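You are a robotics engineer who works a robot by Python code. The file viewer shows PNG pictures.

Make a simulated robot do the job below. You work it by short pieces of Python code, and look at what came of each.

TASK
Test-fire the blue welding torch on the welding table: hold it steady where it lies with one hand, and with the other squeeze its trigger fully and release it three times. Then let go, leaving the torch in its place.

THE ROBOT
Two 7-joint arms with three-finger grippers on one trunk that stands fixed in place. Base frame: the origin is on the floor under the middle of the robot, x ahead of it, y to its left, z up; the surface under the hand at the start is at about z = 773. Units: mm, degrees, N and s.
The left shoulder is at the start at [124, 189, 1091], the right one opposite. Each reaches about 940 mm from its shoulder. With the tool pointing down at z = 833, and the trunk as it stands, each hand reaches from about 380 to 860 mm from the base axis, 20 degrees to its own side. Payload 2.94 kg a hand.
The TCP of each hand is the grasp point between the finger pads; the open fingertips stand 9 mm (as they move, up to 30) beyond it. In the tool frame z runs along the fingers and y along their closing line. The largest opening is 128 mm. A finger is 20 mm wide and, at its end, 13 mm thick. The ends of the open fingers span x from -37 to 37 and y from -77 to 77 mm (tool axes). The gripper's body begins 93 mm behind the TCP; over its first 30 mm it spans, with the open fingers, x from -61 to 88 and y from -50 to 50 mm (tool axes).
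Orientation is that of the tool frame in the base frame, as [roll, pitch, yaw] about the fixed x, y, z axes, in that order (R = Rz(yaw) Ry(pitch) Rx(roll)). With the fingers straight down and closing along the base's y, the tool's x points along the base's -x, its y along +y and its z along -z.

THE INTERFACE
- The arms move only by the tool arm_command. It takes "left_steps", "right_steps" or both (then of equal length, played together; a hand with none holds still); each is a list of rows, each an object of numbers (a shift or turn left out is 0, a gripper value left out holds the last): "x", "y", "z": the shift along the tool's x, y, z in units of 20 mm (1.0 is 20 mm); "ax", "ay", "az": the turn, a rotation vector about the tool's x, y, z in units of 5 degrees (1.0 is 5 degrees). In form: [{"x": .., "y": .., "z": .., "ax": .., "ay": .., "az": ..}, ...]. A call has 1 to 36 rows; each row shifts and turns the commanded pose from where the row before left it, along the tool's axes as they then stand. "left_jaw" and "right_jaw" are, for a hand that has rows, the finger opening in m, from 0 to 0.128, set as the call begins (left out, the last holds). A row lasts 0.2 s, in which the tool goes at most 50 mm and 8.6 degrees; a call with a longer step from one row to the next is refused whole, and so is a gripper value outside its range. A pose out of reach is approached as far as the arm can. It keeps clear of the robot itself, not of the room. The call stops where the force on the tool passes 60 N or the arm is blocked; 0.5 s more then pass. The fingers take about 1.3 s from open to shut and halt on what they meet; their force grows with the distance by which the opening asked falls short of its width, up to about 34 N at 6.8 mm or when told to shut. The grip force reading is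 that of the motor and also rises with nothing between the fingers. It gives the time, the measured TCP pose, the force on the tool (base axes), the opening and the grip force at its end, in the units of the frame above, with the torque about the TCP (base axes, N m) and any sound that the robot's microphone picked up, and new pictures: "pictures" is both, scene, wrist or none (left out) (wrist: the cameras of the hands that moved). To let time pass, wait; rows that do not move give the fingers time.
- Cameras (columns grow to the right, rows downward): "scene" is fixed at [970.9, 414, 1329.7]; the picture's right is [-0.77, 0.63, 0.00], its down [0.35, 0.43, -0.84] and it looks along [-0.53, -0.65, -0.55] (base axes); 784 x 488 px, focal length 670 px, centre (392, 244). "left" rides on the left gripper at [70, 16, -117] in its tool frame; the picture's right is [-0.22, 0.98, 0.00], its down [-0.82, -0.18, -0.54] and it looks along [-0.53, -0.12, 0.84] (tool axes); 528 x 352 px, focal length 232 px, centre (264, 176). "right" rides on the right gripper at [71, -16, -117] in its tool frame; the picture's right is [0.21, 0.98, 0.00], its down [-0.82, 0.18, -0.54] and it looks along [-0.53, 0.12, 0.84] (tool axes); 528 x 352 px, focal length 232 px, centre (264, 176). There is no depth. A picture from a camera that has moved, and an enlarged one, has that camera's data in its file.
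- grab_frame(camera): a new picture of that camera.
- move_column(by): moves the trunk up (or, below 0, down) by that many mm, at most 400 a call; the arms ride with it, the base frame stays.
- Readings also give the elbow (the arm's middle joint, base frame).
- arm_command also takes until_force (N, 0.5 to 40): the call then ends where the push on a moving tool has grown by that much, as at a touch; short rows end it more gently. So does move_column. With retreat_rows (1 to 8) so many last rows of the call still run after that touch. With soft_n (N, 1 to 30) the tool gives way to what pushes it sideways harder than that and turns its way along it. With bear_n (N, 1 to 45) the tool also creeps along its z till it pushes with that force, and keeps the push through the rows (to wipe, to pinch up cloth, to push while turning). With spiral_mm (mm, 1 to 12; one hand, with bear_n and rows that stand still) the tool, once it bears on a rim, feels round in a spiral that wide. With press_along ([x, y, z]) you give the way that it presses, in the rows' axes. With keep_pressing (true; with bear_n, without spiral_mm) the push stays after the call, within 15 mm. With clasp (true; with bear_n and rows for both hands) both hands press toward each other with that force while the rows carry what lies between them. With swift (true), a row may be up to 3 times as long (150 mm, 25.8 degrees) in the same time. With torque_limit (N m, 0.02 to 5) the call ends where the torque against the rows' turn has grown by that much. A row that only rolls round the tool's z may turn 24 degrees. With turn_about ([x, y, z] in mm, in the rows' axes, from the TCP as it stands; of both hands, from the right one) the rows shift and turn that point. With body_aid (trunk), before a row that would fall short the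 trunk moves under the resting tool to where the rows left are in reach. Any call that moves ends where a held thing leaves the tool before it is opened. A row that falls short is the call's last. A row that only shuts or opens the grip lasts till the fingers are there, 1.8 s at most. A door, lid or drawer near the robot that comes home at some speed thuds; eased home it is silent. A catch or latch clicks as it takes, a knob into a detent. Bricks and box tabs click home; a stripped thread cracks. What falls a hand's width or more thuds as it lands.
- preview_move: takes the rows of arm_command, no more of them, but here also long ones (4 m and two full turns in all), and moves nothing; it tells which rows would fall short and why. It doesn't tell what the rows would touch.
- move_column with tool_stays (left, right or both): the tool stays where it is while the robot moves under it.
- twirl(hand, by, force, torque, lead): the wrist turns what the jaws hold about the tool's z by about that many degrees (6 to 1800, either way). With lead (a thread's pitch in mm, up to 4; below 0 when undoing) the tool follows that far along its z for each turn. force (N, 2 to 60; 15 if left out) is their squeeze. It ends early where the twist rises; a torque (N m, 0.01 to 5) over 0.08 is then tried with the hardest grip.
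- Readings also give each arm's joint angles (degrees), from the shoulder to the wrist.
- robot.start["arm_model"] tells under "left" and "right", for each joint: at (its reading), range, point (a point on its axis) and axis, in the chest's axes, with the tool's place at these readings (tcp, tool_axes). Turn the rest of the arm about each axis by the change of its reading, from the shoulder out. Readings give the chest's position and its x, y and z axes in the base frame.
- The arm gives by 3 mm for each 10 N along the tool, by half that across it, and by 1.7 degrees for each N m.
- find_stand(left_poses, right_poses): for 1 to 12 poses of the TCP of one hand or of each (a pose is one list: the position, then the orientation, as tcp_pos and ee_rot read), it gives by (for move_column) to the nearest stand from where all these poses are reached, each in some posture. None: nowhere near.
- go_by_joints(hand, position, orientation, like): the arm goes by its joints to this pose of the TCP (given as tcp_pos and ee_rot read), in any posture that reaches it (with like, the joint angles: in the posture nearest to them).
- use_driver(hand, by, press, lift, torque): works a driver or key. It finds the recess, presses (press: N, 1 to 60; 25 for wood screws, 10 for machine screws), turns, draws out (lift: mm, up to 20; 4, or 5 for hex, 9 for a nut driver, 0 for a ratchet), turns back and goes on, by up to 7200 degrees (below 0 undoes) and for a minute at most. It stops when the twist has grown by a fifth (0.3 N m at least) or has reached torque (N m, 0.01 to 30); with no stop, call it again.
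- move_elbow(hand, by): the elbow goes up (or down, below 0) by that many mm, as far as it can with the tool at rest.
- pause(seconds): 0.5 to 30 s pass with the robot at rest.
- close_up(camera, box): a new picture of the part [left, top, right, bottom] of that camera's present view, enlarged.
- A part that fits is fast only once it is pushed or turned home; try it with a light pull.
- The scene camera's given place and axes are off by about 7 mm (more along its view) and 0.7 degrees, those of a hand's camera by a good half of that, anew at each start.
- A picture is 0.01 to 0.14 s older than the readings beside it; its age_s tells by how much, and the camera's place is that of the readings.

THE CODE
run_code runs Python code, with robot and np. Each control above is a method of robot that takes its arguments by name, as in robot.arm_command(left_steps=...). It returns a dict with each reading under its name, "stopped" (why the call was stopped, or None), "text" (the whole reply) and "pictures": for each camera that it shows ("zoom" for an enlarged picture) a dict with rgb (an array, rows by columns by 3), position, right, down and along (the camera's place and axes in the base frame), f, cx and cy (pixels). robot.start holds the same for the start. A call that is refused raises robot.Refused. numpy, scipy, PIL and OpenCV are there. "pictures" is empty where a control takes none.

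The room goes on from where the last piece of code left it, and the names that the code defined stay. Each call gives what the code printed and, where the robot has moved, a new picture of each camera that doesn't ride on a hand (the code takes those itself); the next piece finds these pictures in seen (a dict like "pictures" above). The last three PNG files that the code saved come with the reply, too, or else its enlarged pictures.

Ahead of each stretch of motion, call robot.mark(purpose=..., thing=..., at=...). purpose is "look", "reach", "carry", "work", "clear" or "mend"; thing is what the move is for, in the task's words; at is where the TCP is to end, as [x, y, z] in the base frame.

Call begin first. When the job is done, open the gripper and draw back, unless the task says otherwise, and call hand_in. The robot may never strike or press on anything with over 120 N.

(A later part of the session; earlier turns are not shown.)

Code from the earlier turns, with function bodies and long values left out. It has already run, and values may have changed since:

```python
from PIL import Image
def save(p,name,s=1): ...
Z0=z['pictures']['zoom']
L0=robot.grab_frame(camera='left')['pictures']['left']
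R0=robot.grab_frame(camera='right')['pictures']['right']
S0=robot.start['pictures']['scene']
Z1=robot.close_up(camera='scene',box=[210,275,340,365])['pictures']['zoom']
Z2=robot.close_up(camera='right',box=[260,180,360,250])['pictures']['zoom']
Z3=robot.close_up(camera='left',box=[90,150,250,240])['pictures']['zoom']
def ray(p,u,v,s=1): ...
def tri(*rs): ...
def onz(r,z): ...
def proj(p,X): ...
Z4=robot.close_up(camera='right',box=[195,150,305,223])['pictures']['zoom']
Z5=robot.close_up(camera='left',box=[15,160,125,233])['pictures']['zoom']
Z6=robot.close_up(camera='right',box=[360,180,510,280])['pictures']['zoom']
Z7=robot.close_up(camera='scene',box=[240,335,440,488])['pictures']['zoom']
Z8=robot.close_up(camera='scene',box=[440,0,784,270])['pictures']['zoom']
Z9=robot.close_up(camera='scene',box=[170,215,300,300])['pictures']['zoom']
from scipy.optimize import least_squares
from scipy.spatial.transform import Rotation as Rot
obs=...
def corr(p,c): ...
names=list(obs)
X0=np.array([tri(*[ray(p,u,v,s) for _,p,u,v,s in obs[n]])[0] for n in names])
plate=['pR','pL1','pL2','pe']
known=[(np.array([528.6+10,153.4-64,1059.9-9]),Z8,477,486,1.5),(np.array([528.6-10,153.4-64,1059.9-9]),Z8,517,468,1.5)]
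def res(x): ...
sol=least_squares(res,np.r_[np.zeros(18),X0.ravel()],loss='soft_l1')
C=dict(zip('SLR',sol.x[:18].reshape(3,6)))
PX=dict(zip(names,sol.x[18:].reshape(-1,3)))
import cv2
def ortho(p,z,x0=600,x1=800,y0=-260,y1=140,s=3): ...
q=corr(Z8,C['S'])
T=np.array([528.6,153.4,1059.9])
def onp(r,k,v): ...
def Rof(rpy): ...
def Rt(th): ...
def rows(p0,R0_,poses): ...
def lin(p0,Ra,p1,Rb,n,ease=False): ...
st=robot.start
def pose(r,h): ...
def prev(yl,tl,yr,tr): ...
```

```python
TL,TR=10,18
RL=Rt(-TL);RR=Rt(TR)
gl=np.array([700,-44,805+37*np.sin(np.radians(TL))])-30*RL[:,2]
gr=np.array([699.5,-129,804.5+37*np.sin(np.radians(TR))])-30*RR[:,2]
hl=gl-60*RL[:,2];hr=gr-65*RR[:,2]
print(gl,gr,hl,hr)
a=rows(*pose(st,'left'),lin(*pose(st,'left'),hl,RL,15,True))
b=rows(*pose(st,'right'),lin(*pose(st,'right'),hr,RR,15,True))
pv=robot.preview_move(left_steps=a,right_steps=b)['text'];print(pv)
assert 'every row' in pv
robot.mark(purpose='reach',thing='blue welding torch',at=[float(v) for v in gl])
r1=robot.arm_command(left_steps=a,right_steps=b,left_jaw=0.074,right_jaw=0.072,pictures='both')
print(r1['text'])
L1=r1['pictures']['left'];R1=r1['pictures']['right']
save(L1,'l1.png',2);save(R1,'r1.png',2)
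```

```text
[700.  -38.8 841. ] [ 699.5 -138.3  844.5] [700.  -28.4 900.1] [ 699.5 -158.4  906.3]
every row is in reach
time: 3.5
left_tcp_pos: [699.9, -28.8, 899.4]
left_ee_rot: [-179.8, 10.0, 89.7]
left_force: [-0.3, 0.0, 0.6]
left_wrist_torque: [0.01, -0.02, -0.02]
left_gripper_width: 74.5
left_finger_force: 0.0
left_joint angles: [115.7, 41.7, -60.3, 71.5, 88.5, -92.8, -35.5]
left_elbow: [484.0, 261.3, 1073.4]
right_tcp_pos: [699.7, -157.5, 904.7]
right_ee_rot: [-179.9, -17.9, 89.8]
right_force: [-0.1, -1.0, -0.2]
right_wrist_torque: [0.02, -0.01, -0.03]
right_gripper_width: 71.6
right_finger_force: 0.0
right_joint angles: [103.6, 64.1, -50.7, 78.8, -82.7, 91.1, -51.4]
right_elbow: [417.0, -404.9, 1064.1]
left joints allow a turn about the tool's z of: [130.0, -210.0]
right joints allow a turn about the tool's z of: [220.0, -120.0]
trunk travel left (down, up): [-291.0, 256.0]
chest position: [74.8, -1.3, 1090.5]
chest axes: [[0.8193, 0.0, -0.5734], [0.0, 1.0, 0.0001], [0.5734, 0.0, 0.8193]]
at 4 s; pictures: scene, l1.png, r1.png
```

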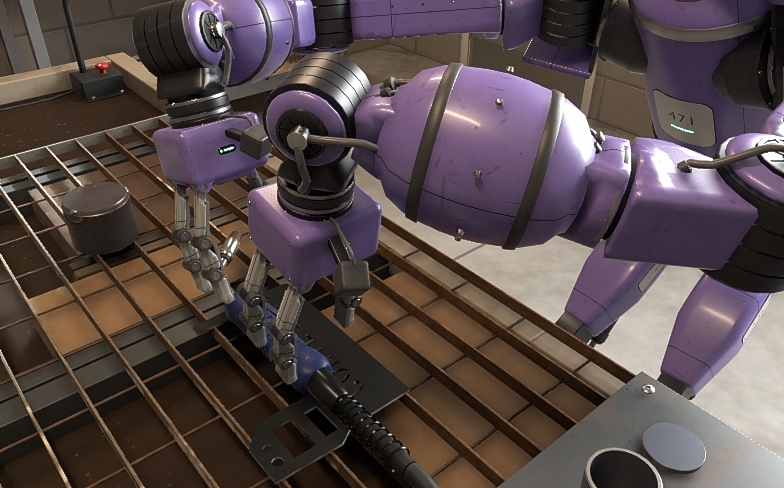

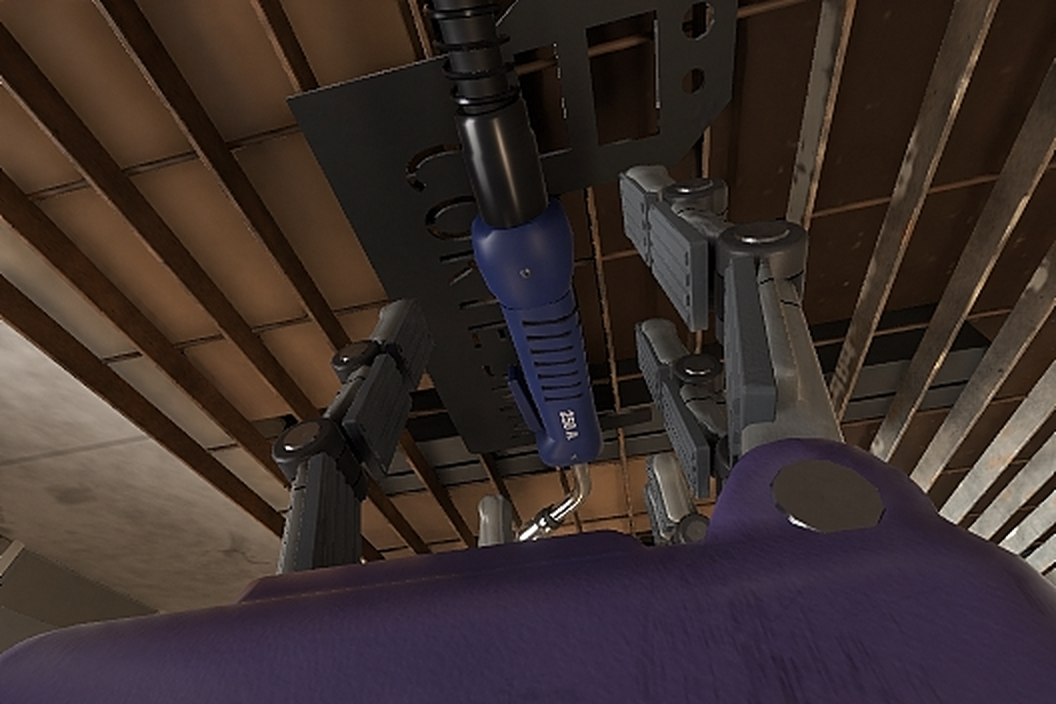

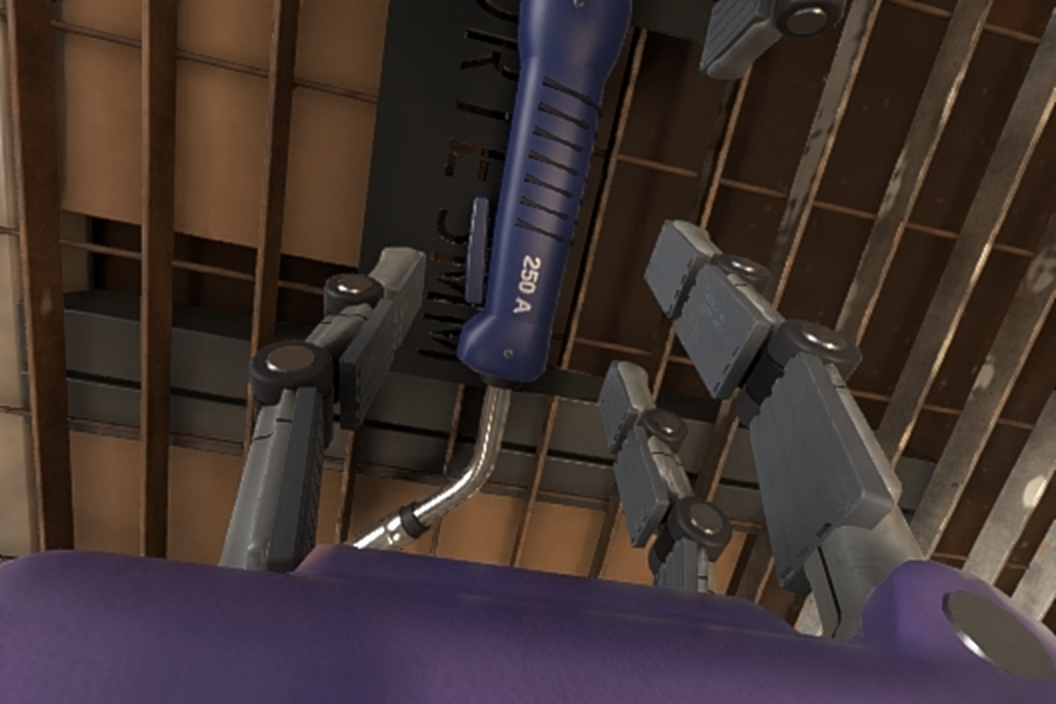

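```python
def saveb(p,name,s=2,g=.65):
    q=dict(p);q['rgb']=(255*(p['rgb']/255.)**g).astype('u1');save(q,name,s)
Y1=robot.close_up(camera='right',box=[125,0,425,200])['pictures']['zoom'];saveb(Y1,'y1.png',2.5)
Y2=robot.close_up(camera='left',box=[110,35,410,235])['pictures']['zoom'];saveb(Y2,'y2.png',2.5)
Y3=robot.close_up(camera='scene',box=[100,90,440,340])['pictures']['zoom'];saveb(Y3,'y3.png',1.8,.8)
for p in (Y1,Y2,Y3):print({k:v for k,v in p.items() if k!='rgb'},p['rgb'].shape)
```

```text
{'position': array([ 684.1, -127.8, 1038.9]), 'right': array([1. , 0.2, 0.1]), 'down': array([ 0.2, -0.9,  0.3]), 'along': array([ 0.1, -0.2, -1. ]), 'f': 408.2, 'cx': 244.6, 'cy': 309.8, 'age_s': 0.016} (352, 528, 3)
{'position': array([ 716.9,   60.6, 1002.7]), 'right': array([ 1. , -0.2,  0. ]), 'down': array([-0.2, -0.7,  0.7]), 'along': array([-0.1, -0.7, -0.7]), 'f': 408.2, 'cx': 271.0, 'cy': 248.2, 'age_s': 0.045} (352, 528, 3)
{'position': array([ 970.9,  414. , 1329.7]), 'right': array([-0.8,  0.6,  0. ]), 'down': array([ 0.3,  0.4, -0.8]), 'along': array([-0.5, -0.6, -0.6]), 'f': 1308.6, 'cx': 630.1, 'cy': 300.6, 'age_s': 0.038} (488, 784, 3)
at 4 s; pictures: y1.png, y2.png, y3.png
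```

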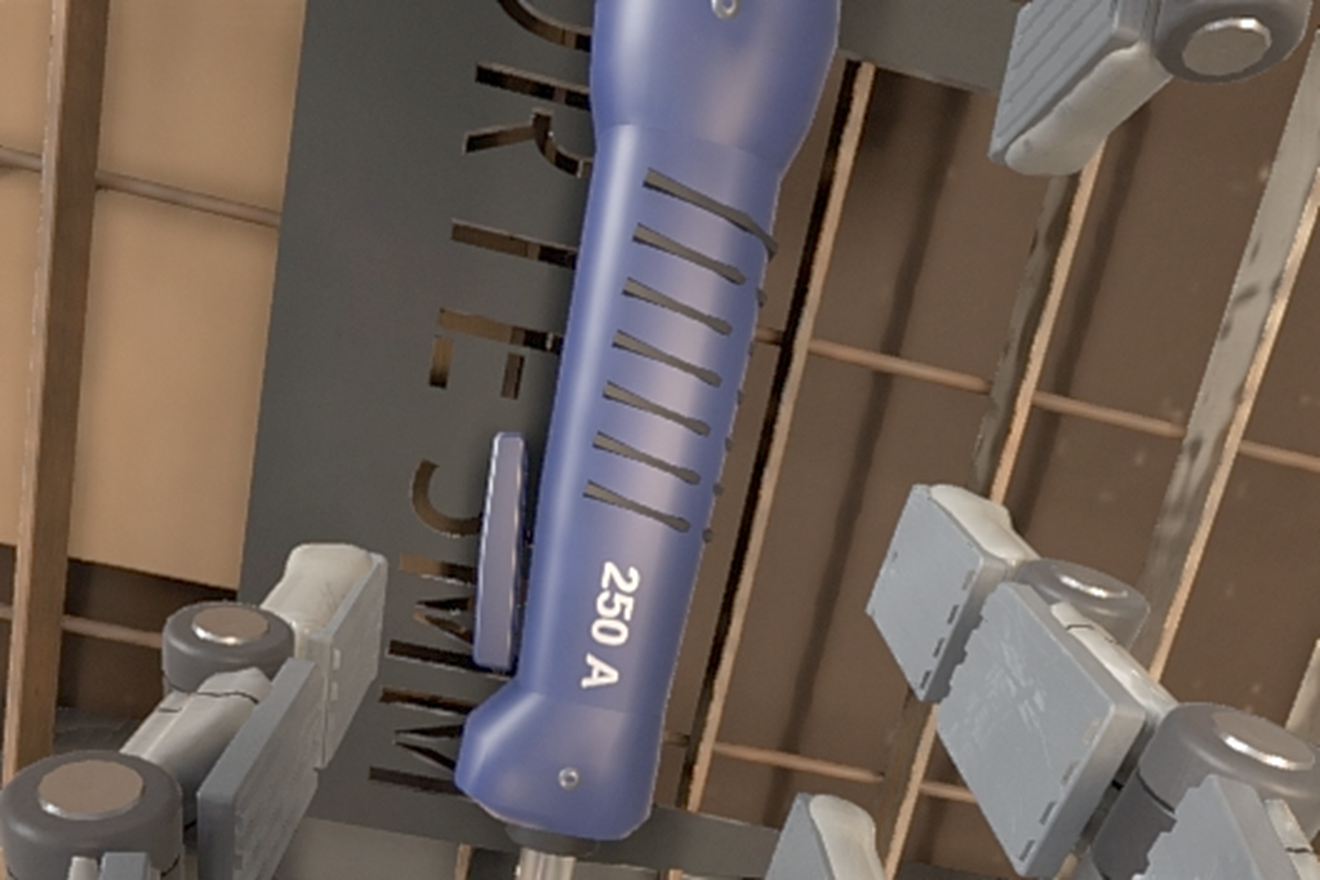

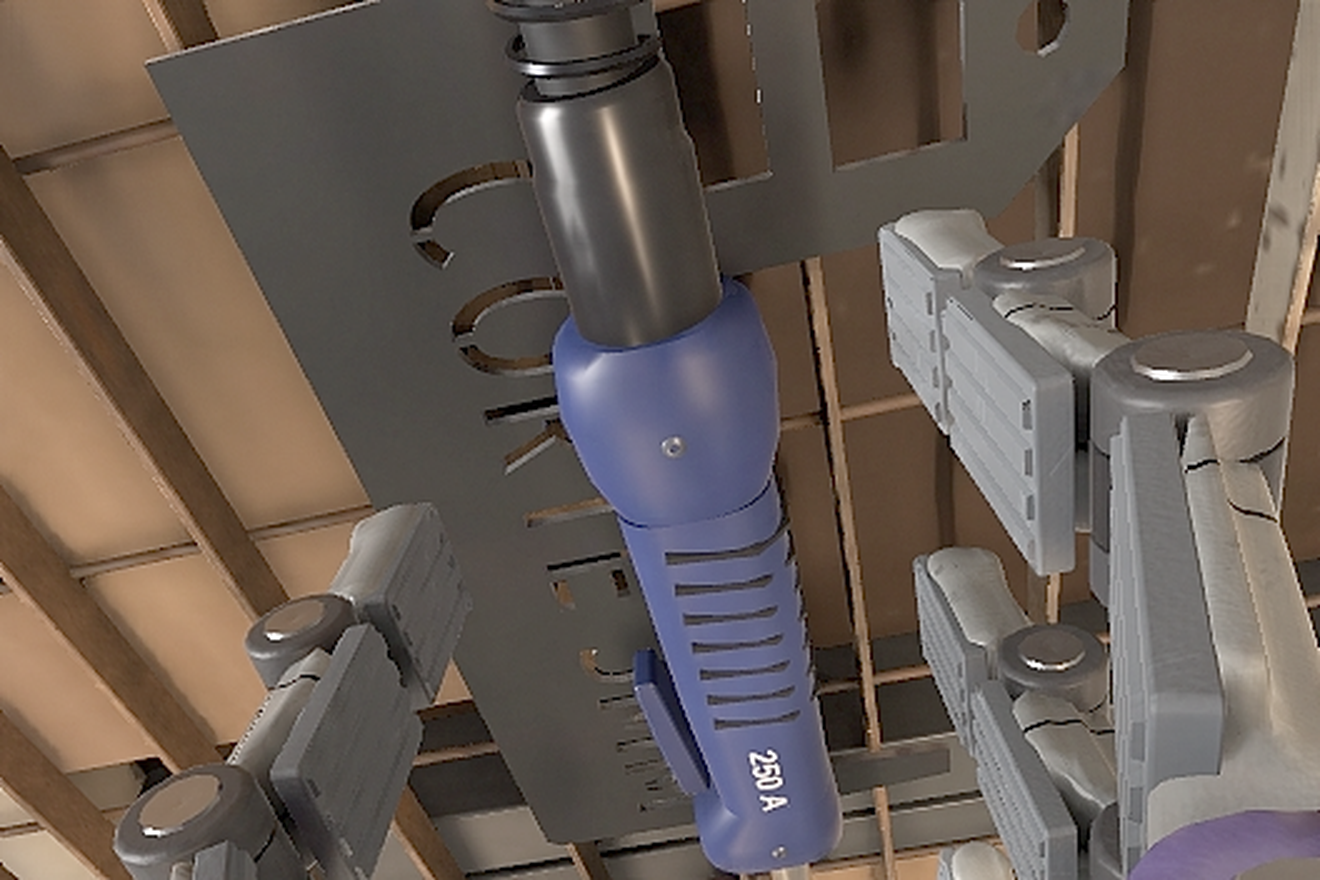

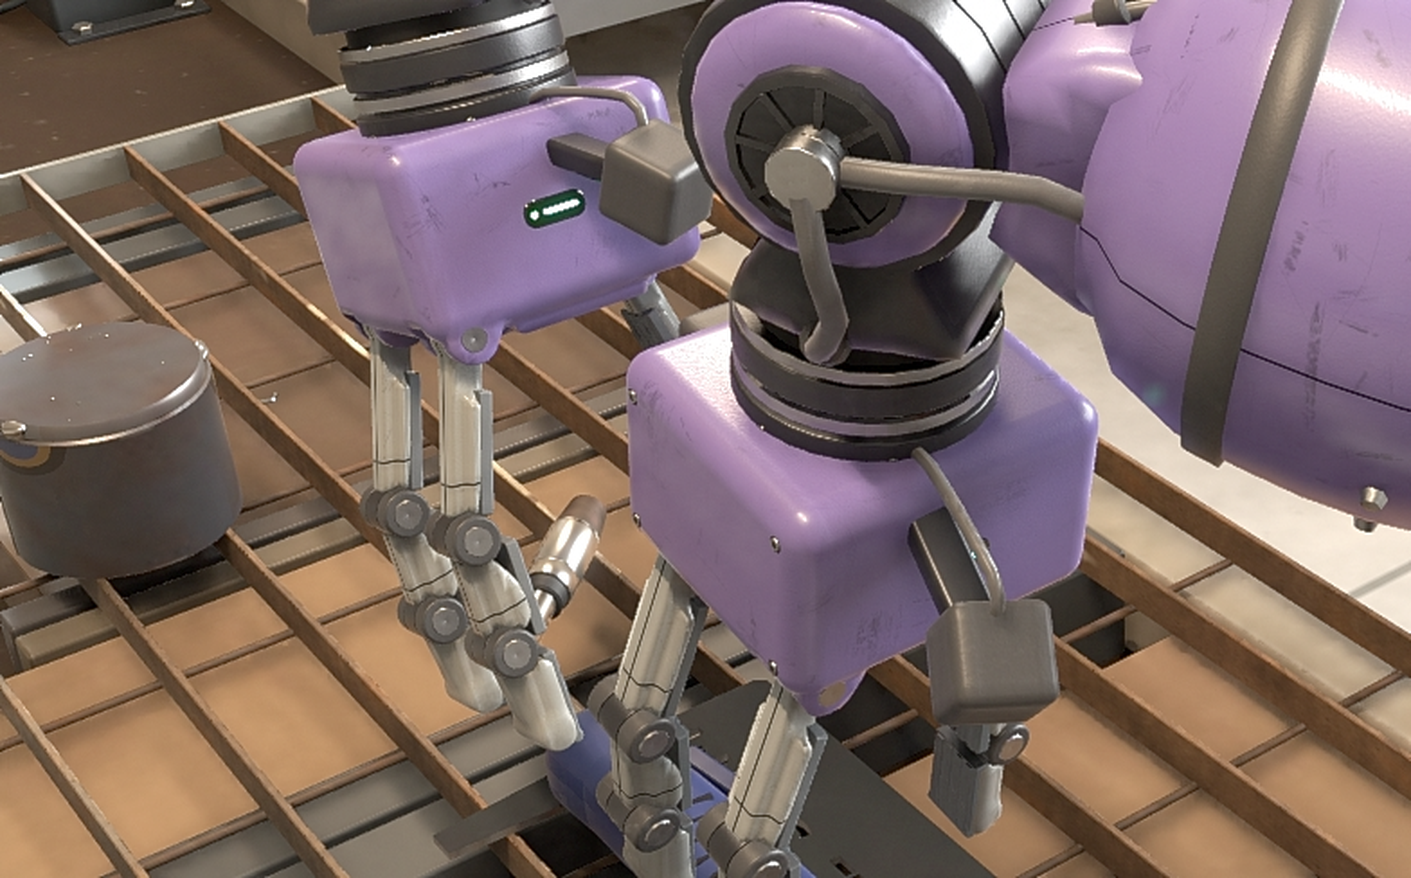

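```python
def corr(p,c):
    q=dict(p);B=np.array([p['right'],p['down'],p['along']]).T
    R=Rot.from_rotvec(B@np.radians(c[3:])).as_matrix()
    q['position']=p['position']+B@c[:3]
    for k in('right','down','along'):q[k]=R@p[k]
    return q
obs['fs']+=[('R',Y1,568,777,2.5),('L',Y2,780,852,2.5)]
obs['rs']+=[('R',Y1,726,4,2.5),('L',Y2,673,447,2.5)]
obs['A']+=[('R',Y1,614,675,2.5),('L',Y2,787,801,2.5)]
obs['pR']+=[('L',Y2,146,64,2.5)]
obs['pL1']+=[('L',L1,432,457,2)] if False else []
obs['h1']+=[('L',L1,693,81,2)]
obs['h2']+=[('L',L1,698,21,2)]
obs['w1']+=[('L',Y2,967,140,2.5)]
obs['pe']+=[('L',Y2,949,771,2.5)]
obs['tr']+=[('R',Y1,497,435,2.5),('L',Y2,637,686,2.5)]
obs['tri']+=[('R',Y1,522,435,2.5),('L',Y2,654,684,2.5)]
obs['tf']+=[('R',Y1,477,665,2.5)]
obs['tfi']+=[('R',Y1,511,669,2.5)]
sol=least_squares(res,np.r_[np.zeros(18),X0.ravel()],loss='soft_l1')
C=dict(zip('SLR',sol.x[:18].reshape(3,6)));PX=dict(zip(names,sol.x[18:].reshape(-1,3)))
np.set_printoptions(precision=2)
print(C);print(np.abs(sol.fun).max(),sol.cost)
np.set_printoptions(precision=1)
for n in names:print(n,PX[n])
q=corr(Y1,C['R'])
for n,uv in [('h-',(545,440)),('h+',(722,470)),('h-',(520,660)),('h+',(668,700)),('h-',(588,200)),('h+',(772,220)),('ball-',(593,20)),('ball+',(838,25))]:print(n,onz(ray(q,*uv,2.5),821))
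q=corr(Y2,C['L'])
for n,uv in [('ball-',(553,365)),('ball-',(560,400)),('ball-',(575,320)),('ball+',(776,370)),('ball+',(745,290)),('ball+',(778,420)),('h-',(622,520)),('h+',(778,485))]:print(n,onz(ray(q,*uv,2.5),821))
# fingertips in tool frame
for h,p,c,w,pts in [('left',Y2,'L',74.5,[((432,503),-1),((472,600),-1),((880,230),1),((886,335),1),((916,556),1)]),('right',Y1,'R',71.6,[((386,557),-1),((381,660),-1),((918,486),1),((867,603),1),((798,795),1)])]:
    P,R=pose(r1,h)
    for uv,sg in pts:
        o,d=ray(corr(p,C[c]),*uv,2.5);print(h,onp((R.T@(o-P),R.T@d),2,27))
Image.fromarray(ortho(corr(Y1,C['R']),821,650,750,-220,0,5)).save('o1.png')
Image.fromarray(ortho(corr(Y2,C['L']),821,650,750,-220,0,5)).save('o2.png')
```

```text
{'S': array([ 1.09, -4.19,  3.67, -0.49,  0.81,  0.19]), 'L': array([-0.61,  1.24, -4.95,  0.22,  0.07,  0.16]), 'R': array([ 0.29, -0.21,  1.85,  0.16, -0.29,  0.09])}
1.8036374787625427 17.69718677778745
fs [ 698.4 -180.   839.2]
rs [698.7 -42.7 839.3]
tf [ 675.8 -162.4  826.7]
tr [ 672.5 -117.9  826.5]
tfi [ 682.3 -162.2  827.2]
tri [ 677.1 -117.   827.1]
A [ 703.7 -158.2  838.5]
pR [620.8  34.7 801.2]
pL1 [ 620.1 -207.3  801. ]
pL2 [ 623.3 -210.9  801.1]
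wire [ 618.9 -331.4  821.5]
h1 [778.8   4.  801. ]
h2 [780.1  24.1 801.4]
pc [793.9  42.6 800.9]
w1 [764.7 -12.6 800.6]
w2 [764.6  30.5 800.6]
s1 [748.6 196.  801.2]
s2 [772.3 223.8 803.4]
pe [ 754.  -205.7  801.4]
h- [ 681.6 -116.5  821. ]
h+ [ 718.  -114.9  821. ]
h- [ 684.5 -161.3  821. ]
h+ [ 717.4 -163.7  821. ]
h- [681.6 -72.1 821. ]
h+ [717.  -67.8 821. ]
ball- [676.7 -42.8 821. ]
ball+ [721.2 -33.4 821. ]
ball- [677.7 -29.6 821. ]
ball- [676.7 -37.5 821. ]
ball- [684.6 -21.5 821. ]
ball+ [721.  -41.3 821. ]
ball+ [717.8 -23.2 821. ]
ball+ [719.6 -52.9 821. ]
h- [681.3 -70.1 821. ]
h+ [717.1 -69.2 821. ]
left [ 10.  -37.8  27. ]
left [ -8.8 -37.3  27. ]
left [36.3 37.4 27. ]
left [21.4 36.7 27. ]
left [-16.7  37.5  27. ]
right [  8.9 -37.2  27. ]
right [ -8.2 -36.3  27. ]
right [35.5 35.4 27. ]
right [17.1 34.5 27. ]
right [-18.4  35.   27. ]
at 4 s; pictures: o1.png, o2.png
```

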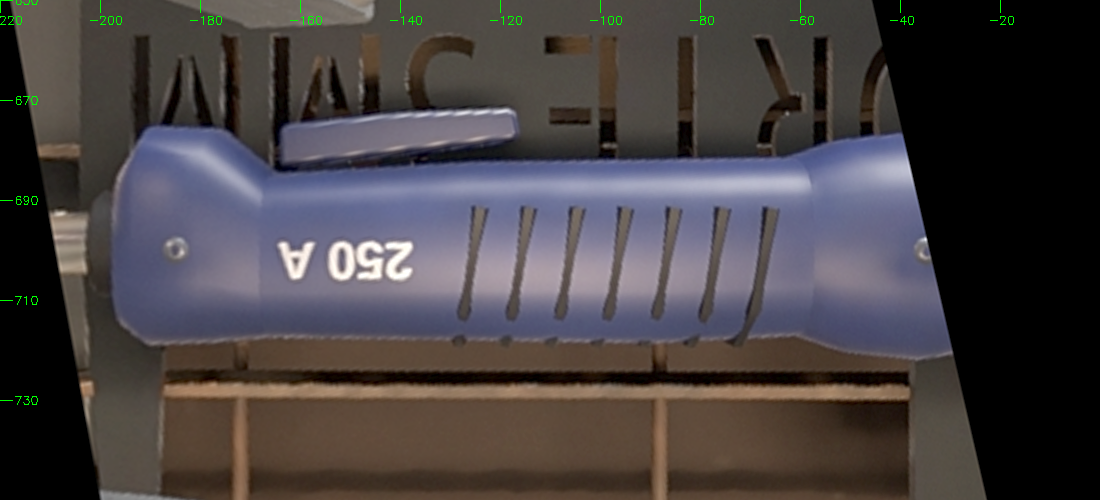

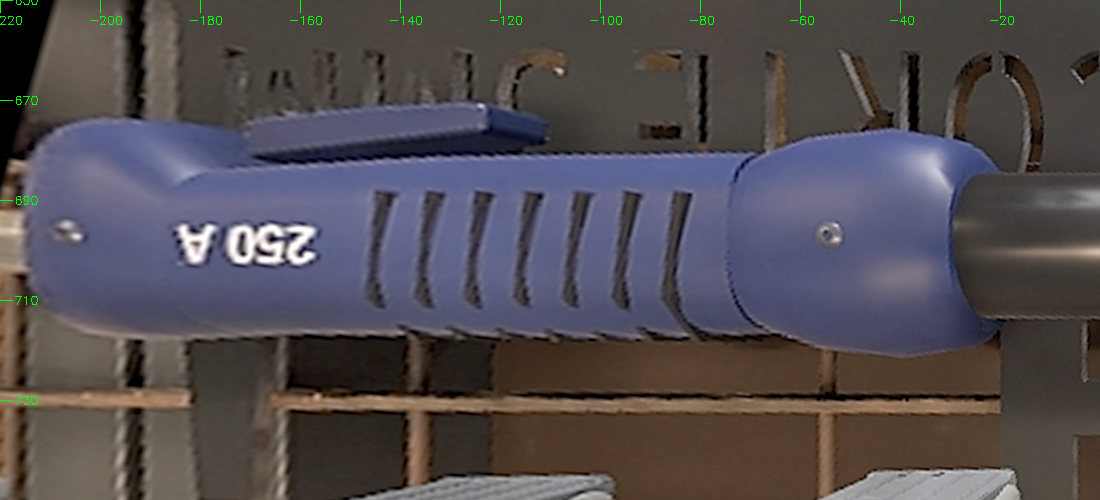

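```python
gl=np.array([698.3,-44.7,804+37*np.sin(np.radians(TL))])-30*RL[:,2]
print(gl)
robot.mark(purpose='reach',thing='blue welding torch (rear of the handle, to hold it steady)',at=[float(v) for v in gl])
a=rows(hl,RL,lin(hl,RL,gl,RL,6,True))
r2=robot.arm_command(left_steps=a)
print(r2['text'])
if r2['stopped'] is None and np.linalg.norm(r2['left_force'])<4 and np.linalg.norm(np.array(r2['left_tcp_pos'])-gl)<2.5:
    r3=robot.arm_command(left_steps=[{}],left_jaw=0.034,pictures='both')
    print(r3['text'])
    Y4=robot.close_up(camera='left',box=[110,60,410,260])['pictures']['zoom'];saveb(Y4,'y4.png',2)
    Y5=robot.close_up(camera='right',box=[125,0,425,200])['pictures']['zoom'];saveb(Y5,'y5.png',2.5)
```

```text
[698.3 -39.5 840. ]
time: 5.1
left_tcp_pos: [698.4, -37.9, 839.7]
left_ee_rot: [-179.9, 10.0, 89.8]
left_force: [0.3, -0.5, 0.0]
left_wrist_torque: [-0.01, -0.02, 0.02]
left_gripper_width: 74.0
left_finger_force: 0.0
left_joint angles: [111.1, 39.5, -61.5, 71.3, 84.9, -88.3, -35.5]
left_elbow: [480.1, 256.4, 1044.2]
right_tcp_pos: [699.7, -157.5, 904.6]
right_ee_rot: [180.0, -17.9, 89.9]
right_force: [0.1, -0.6, -1.0]
right_wrist_torque: [0.0, 0.0, 0.0]
right_gripper_width: 71.6
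right_finger_force: 0.1
right_joint angles: [103.6, 64.2, -50.7, 78.9, -82.8, 91.0, -51.5]
right_elbow: [417.0, -404.9, 1064.1]
left joints allow a turn about the tool's z of: [130.0, -210.0]
trunk travel left (down, up): [-291.0, 256.0]
chest position: [74.9, -1.2, 1090.5]
chest axes: [[0.8192, 0.0, -0.5735], [0.0, 1.0, 0.0], [0.5735, 0.0, 0.8192]]
time: 6.7
left_tcp_pos: [698.1, -37.8, 839.8]
left_ee_rot: [-179.8, 9.9, 90.3]
left_force: [-0.4, 1.2, 0.1]
left_mean force: [-0.53, 0.08, 0.07]
left_wrist_torque: [0.0, 0.07, 0.06]
left_gripper_width: 41.6
left_finger_force: 33.0
left_joint angles: [111.1, 39.5, -61.5, 71.2, 85.0, -88.4, -35.2]
left_elbow: [480.1, 256.4, 1044.2]
right_tcp_pos: [699.6, -157.5, 904.7]
right_ee_rot: [180.0, -17.9, 89.9]
right_force: [0.0, -0.1, 0.1]
right_mean force: [0.01, 0.07, 0.05]
right_wrist_torque: [0.01, 0.02, -0.01]
right_gripper_width: 71.6
right_finger_force: 0.0
right_joint angles: [103.6, 64.2, -50.7, 78.9, -82.7, 91.0, -51.5]
right_elbow: [417.0, -404.9, 1064.1]
left joints allow a turn about the tool's z of: [130.0, -210.0]
trunk travel left (down, up): [-291.0, 256.0]
chest position: [74.8, -1.2, 1090.5]
chest axes: [[0.8193, 0.0, -0.5734], [0.0, 1.0, 0.0], [0.5734, 0.0, 0.8193]]
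at 7 s; pictures: scene, y4.png, y5.png
```

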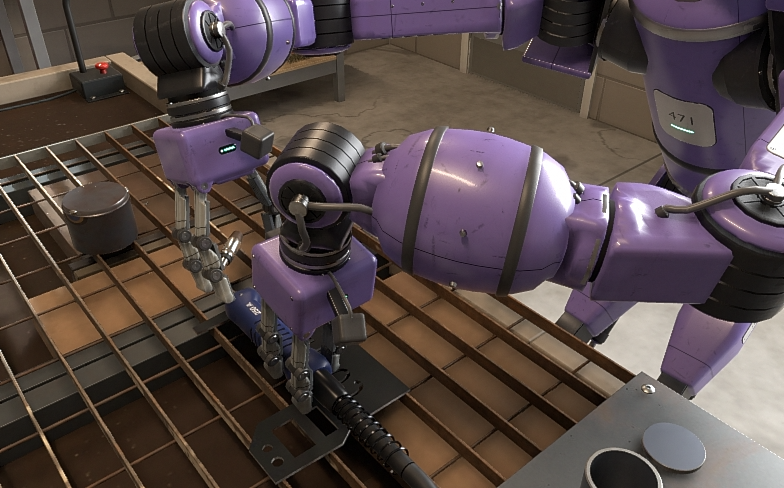

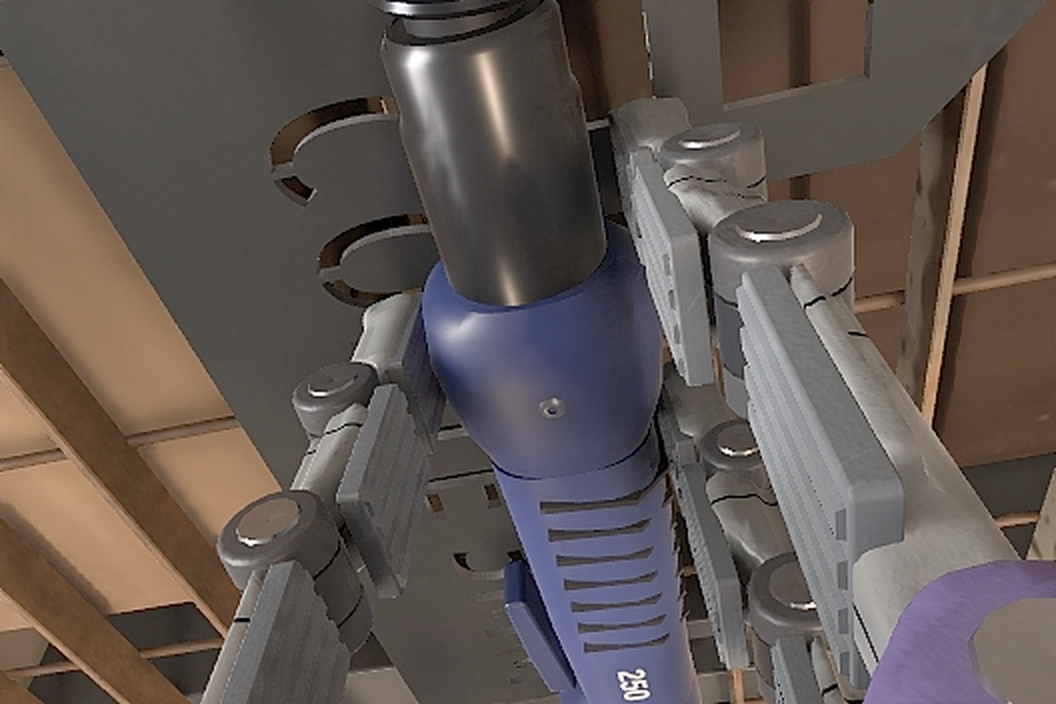

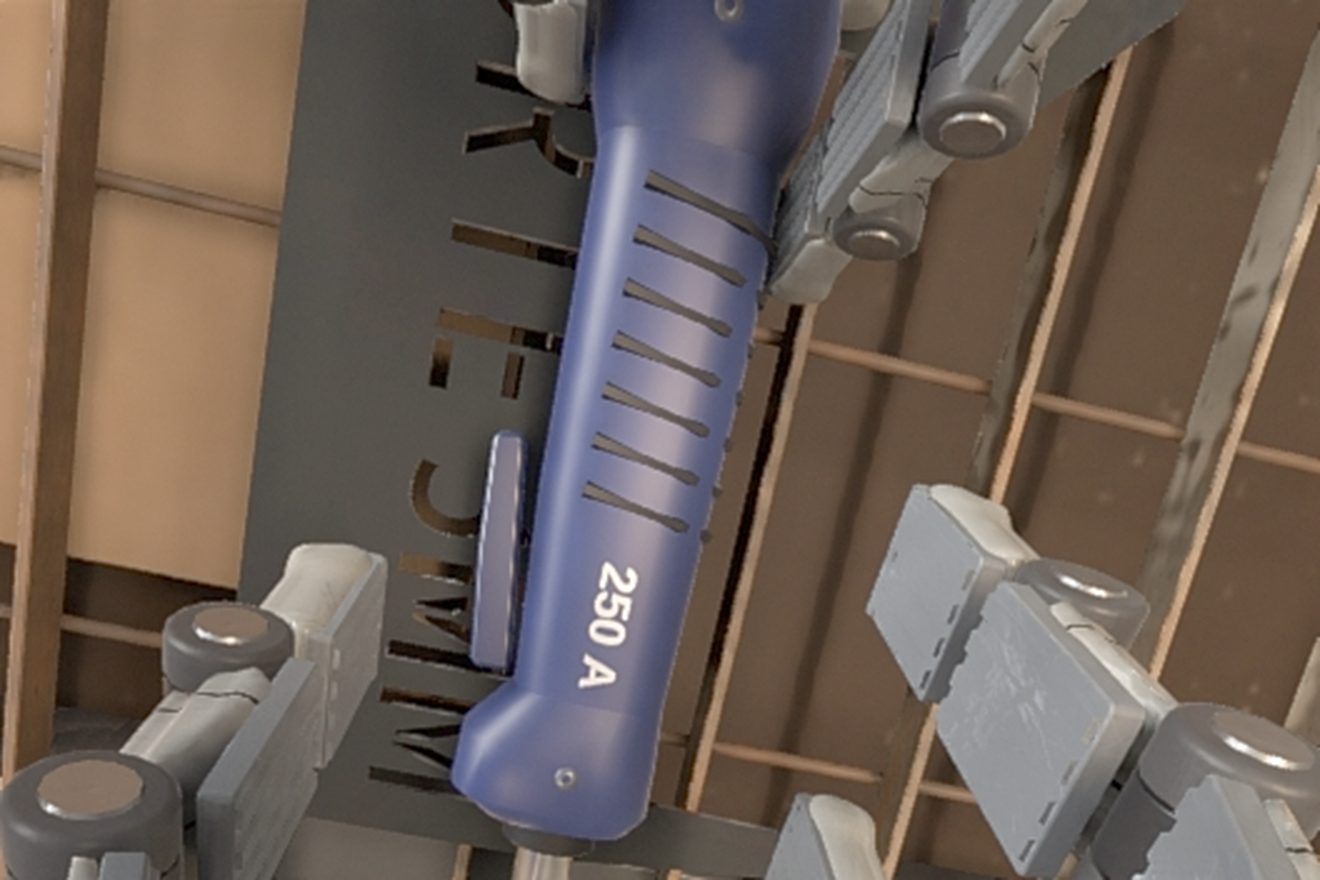

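```python
gr=np.array([698.5,-128.5,804+37*np.sin(np.radians(TR))])-30*RR[:,2]
print(gr)
robot.mark(purpose='reach',thing='trigger of the blue welding torch',at=[float(v) for v in gr])
b=rows(hr,RR,lin(hr,RR,gr,RR,7,True))
print(robot.preview_move(right_steps=b)['text'])
r4=robot.arm_command(right_steps=b,right_jaw=0.062,pictures='both')
print(r4['text'])
Y6=robot.close_up(camera='right',box=[150,30,420,210])['pictures']['zoom'];saveb(Y6,'y6.png',2)
Y7=robot.close_up(camera='left',box=[200,170,350,270])['pictures']['zoom'];saveb(Y7,'y7.png',2)
Y8=robot.close_up(camera='scene',box=[150,160,410,430])['pictures']['zoom'];saveb(Y8,'y8.png',1.6,.8)
```

```text
[ 698.5 -137.8  844. ]
every row is in reach
time: 8.4
left_tcp_pos: [698.1, -37.8, 839.8]
left_ee_rot: [-179.8, 9.9, 90.3]
left_force: [0.0, 0.4, 0.3]
left_wrist_torque: [-0.03, 0.07, 0.07]
left_gripper_width: 41.6
left_finger_force: 33.2
left_joint angles: [111.1, 39.5, -61.5, 71.2, 85.0, -88.5, -35.2]
left_elbow: [480.1, 256.4, 1044.2]
right_tcp_pos: [700.2, -137.3, 842.3]
right_ee_rot: [180.0, -17.9, 89.9]
right_force: [0.8, 0.1, 0.3]
right_wrist_torque: [-0.01, -0.07, -0.01]
right_gripper_width: 61.6
right_finger_force: 0.1
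right_joint angles: [99.1, 61.2, -52.4, 79.7, -86.1, 85.4, -50.9]
right_elbow: [421.6, -396.9, 1033.0]
right joints allow a turn about the tool's z of: [220.0, -120.0]
trunk travel left (down, up): [-291.0, 256.0]
chest position: [74.9, -1.2, 1090.5]
chest axes: [[0.8193, 0.0, -0.5734], [0.0, 1.0, 0.0], [0.5734, 0.0, 0.8193]]
at 8 s; pictures: scene, y6.png, y7.png, y8.png
```

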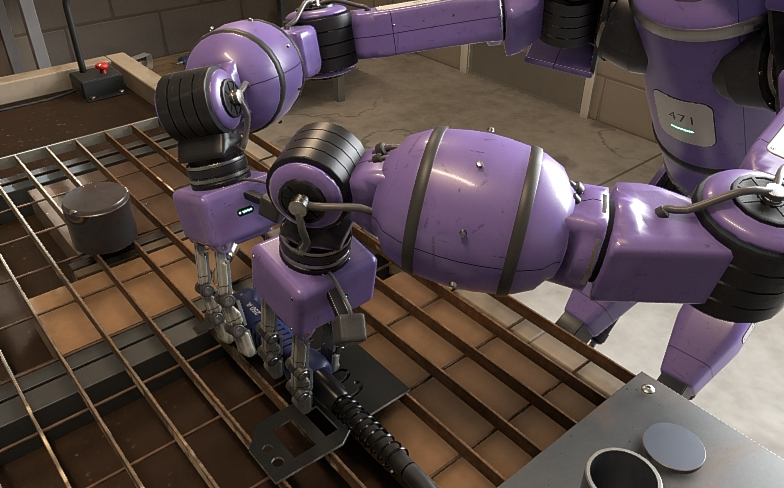

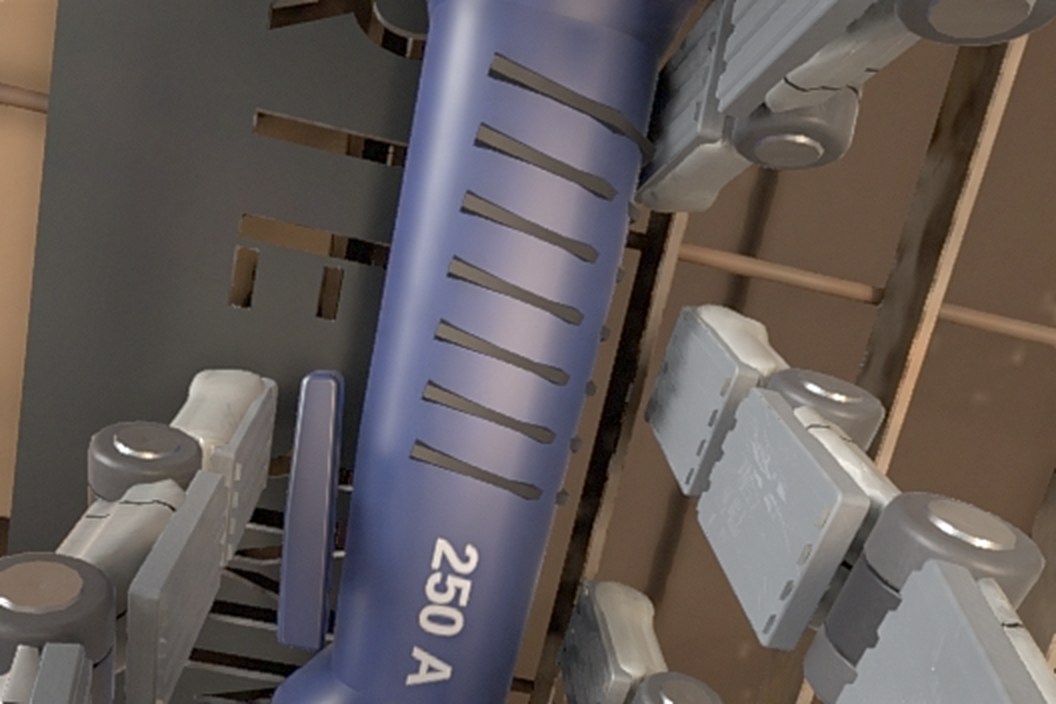

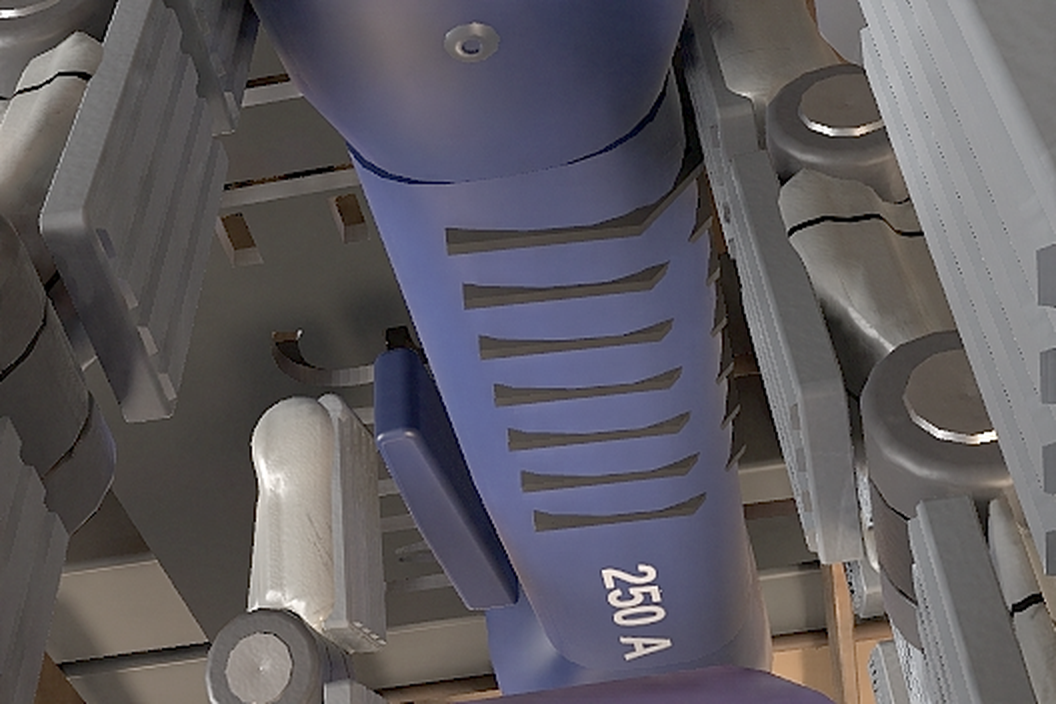

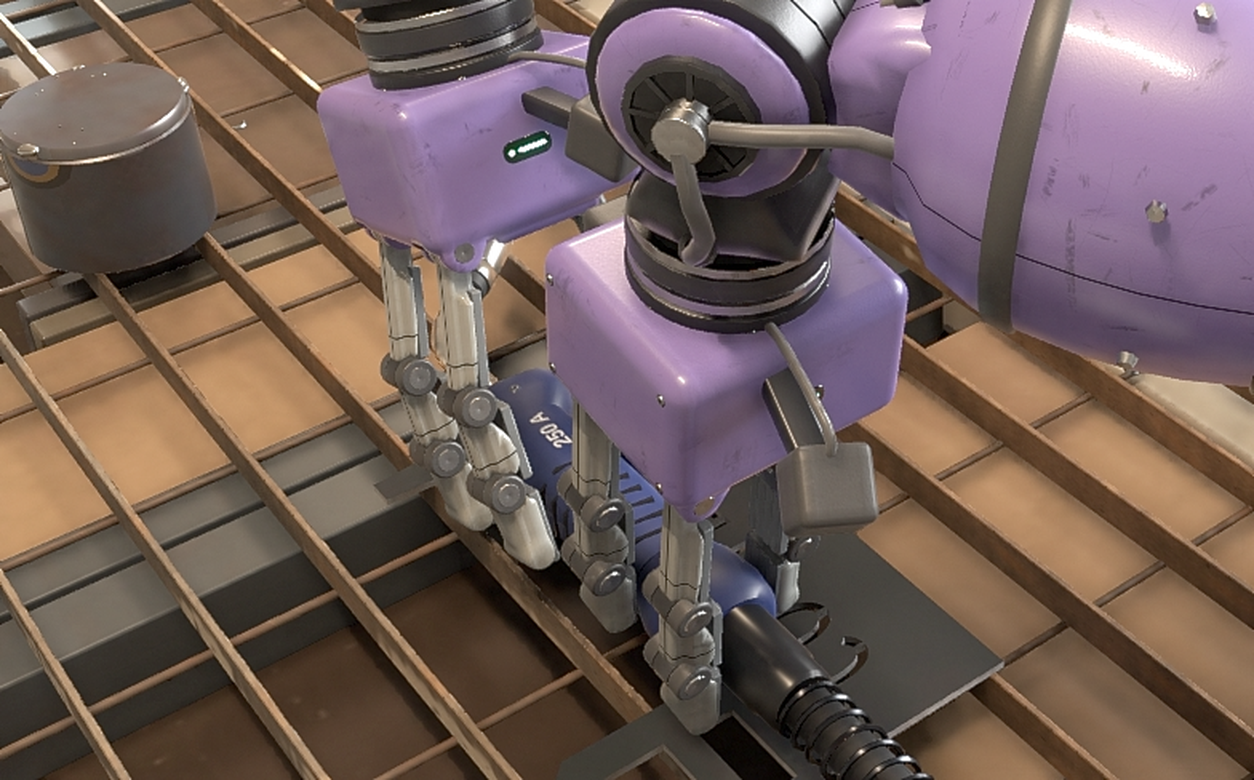

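```python
def brief(r):
    print('\n'.join(l for l in r['text'].split('\n') if not any(k in l for k in('joint','elbow','chest','trunk'))),'\nstopped:',r['stopped'],'\n')
robot.mark(purpose='work',thing='trigger of the blue welding torch',at=[float(v) for v in gr])
r5=robot.arm_command(right_steps=[{'y':-0.1},{},{},{}],right_jaw=0.028)
brief(r5)
Y9=robot.close_up(camera='right',box=[150,30,420,210])['pictures']['zoom'];saveb(Y9,'y6.png',2)
Y10=robot.close_up(camera='left',box=[200,170,350,270])['pictures']['zoom'];saveb(Y10,'y7.png',2)
```

```text
time: 9.3
left_tcp_pos: [697.7, -38.0, 839.8]
left_ee_rot: [-179.7, 9.9, 90.5]
left_force: [-1.7, -1.3, -0.2]
left_mean force: [-0.98, 0.01, 0.13]
left_wrist_torque: [0.05, 0.05, 0.28]
left_gripper_width: 41.3
left_finger_force: 33.0
right_tcp_pos: [697.8, -137.1, 842.7]
right_ee_rot: [-179.9, -18.0, 89.3]
right_force: [2.2, 0.4, -1.1]
right_mean force: [0.65, 0.38, 0.04]
right_wrist_torque: [-0.04, 0.02, -0.52]
right_gripper_width: 40.7
right_finger_force: 33.9
heard: click 
stopped: None
at 11 s; pictures: scene, y6.png, y7.png
```

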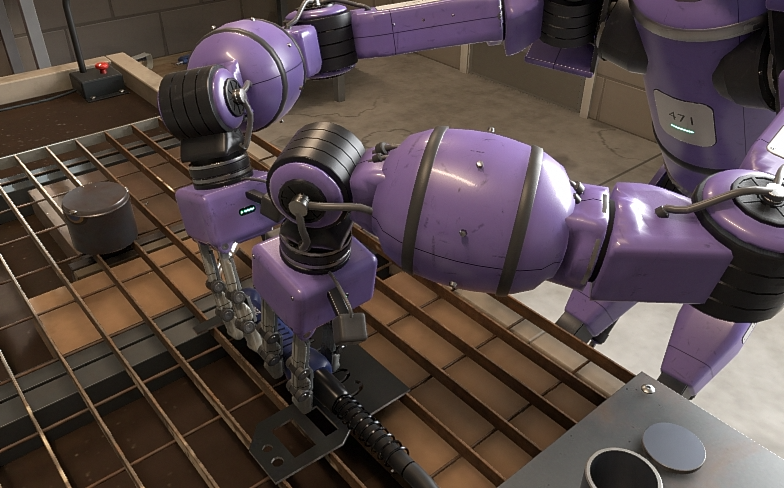

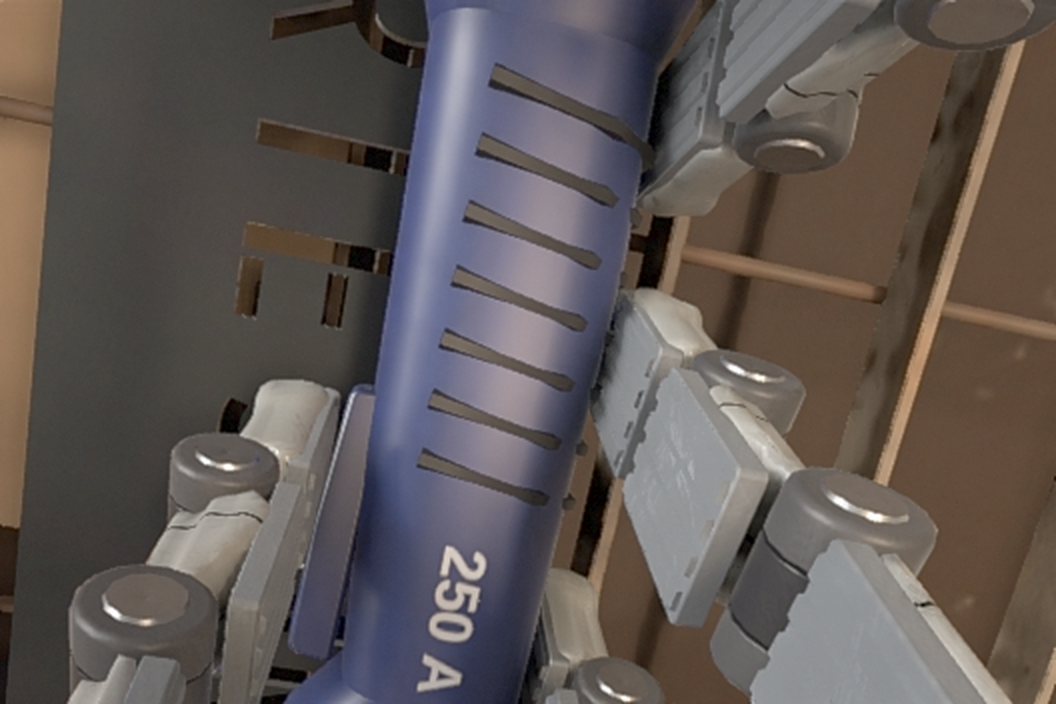

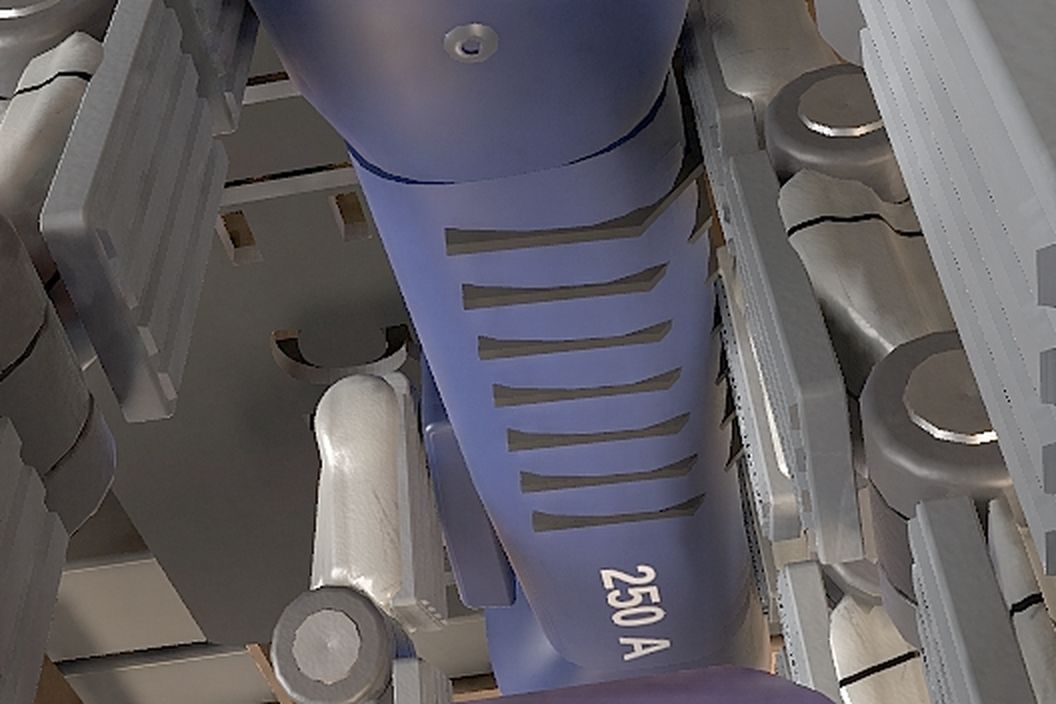

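```python
r6=robot.arm_command(right_steps=[{}],right_jaw=0.058)
brief(r6)
Y11=robot.close_up(camera='left',box=[200,170,350,270])['pictures']['zoom'];saveb(Y11,'y7.png',2)
```

```text
time: 11.9
left_tcp_pos: [698.2, -37.6, 839.8]
left_ee_rot: [-179.7, 9.9, 90.3]
left_force: [-0.5, -0.4, -0.1]
left_mean force: [-1.35, -0.3, 0.37]
left_wrist_torque: [0.0, 0.05, 0.18]
left_gripper_width: 41.3
left_finger_force: 32.6
right_tcp_pos: [696.5, -136.5, 842.9]
right_ee_rot: [-179.9, -17.9, 90.1]
right_force: [-0.6, 0.9, 0.8]
right_mean force: [1.01, 0.53, 0.45]
right_wrist_torque: [-0.03, -0.01, -0.01]
right_gripper_width: 58.4
right_finger_force: 0.0 
stopped: None
at 12 s; pictures: scene, y7.png
```

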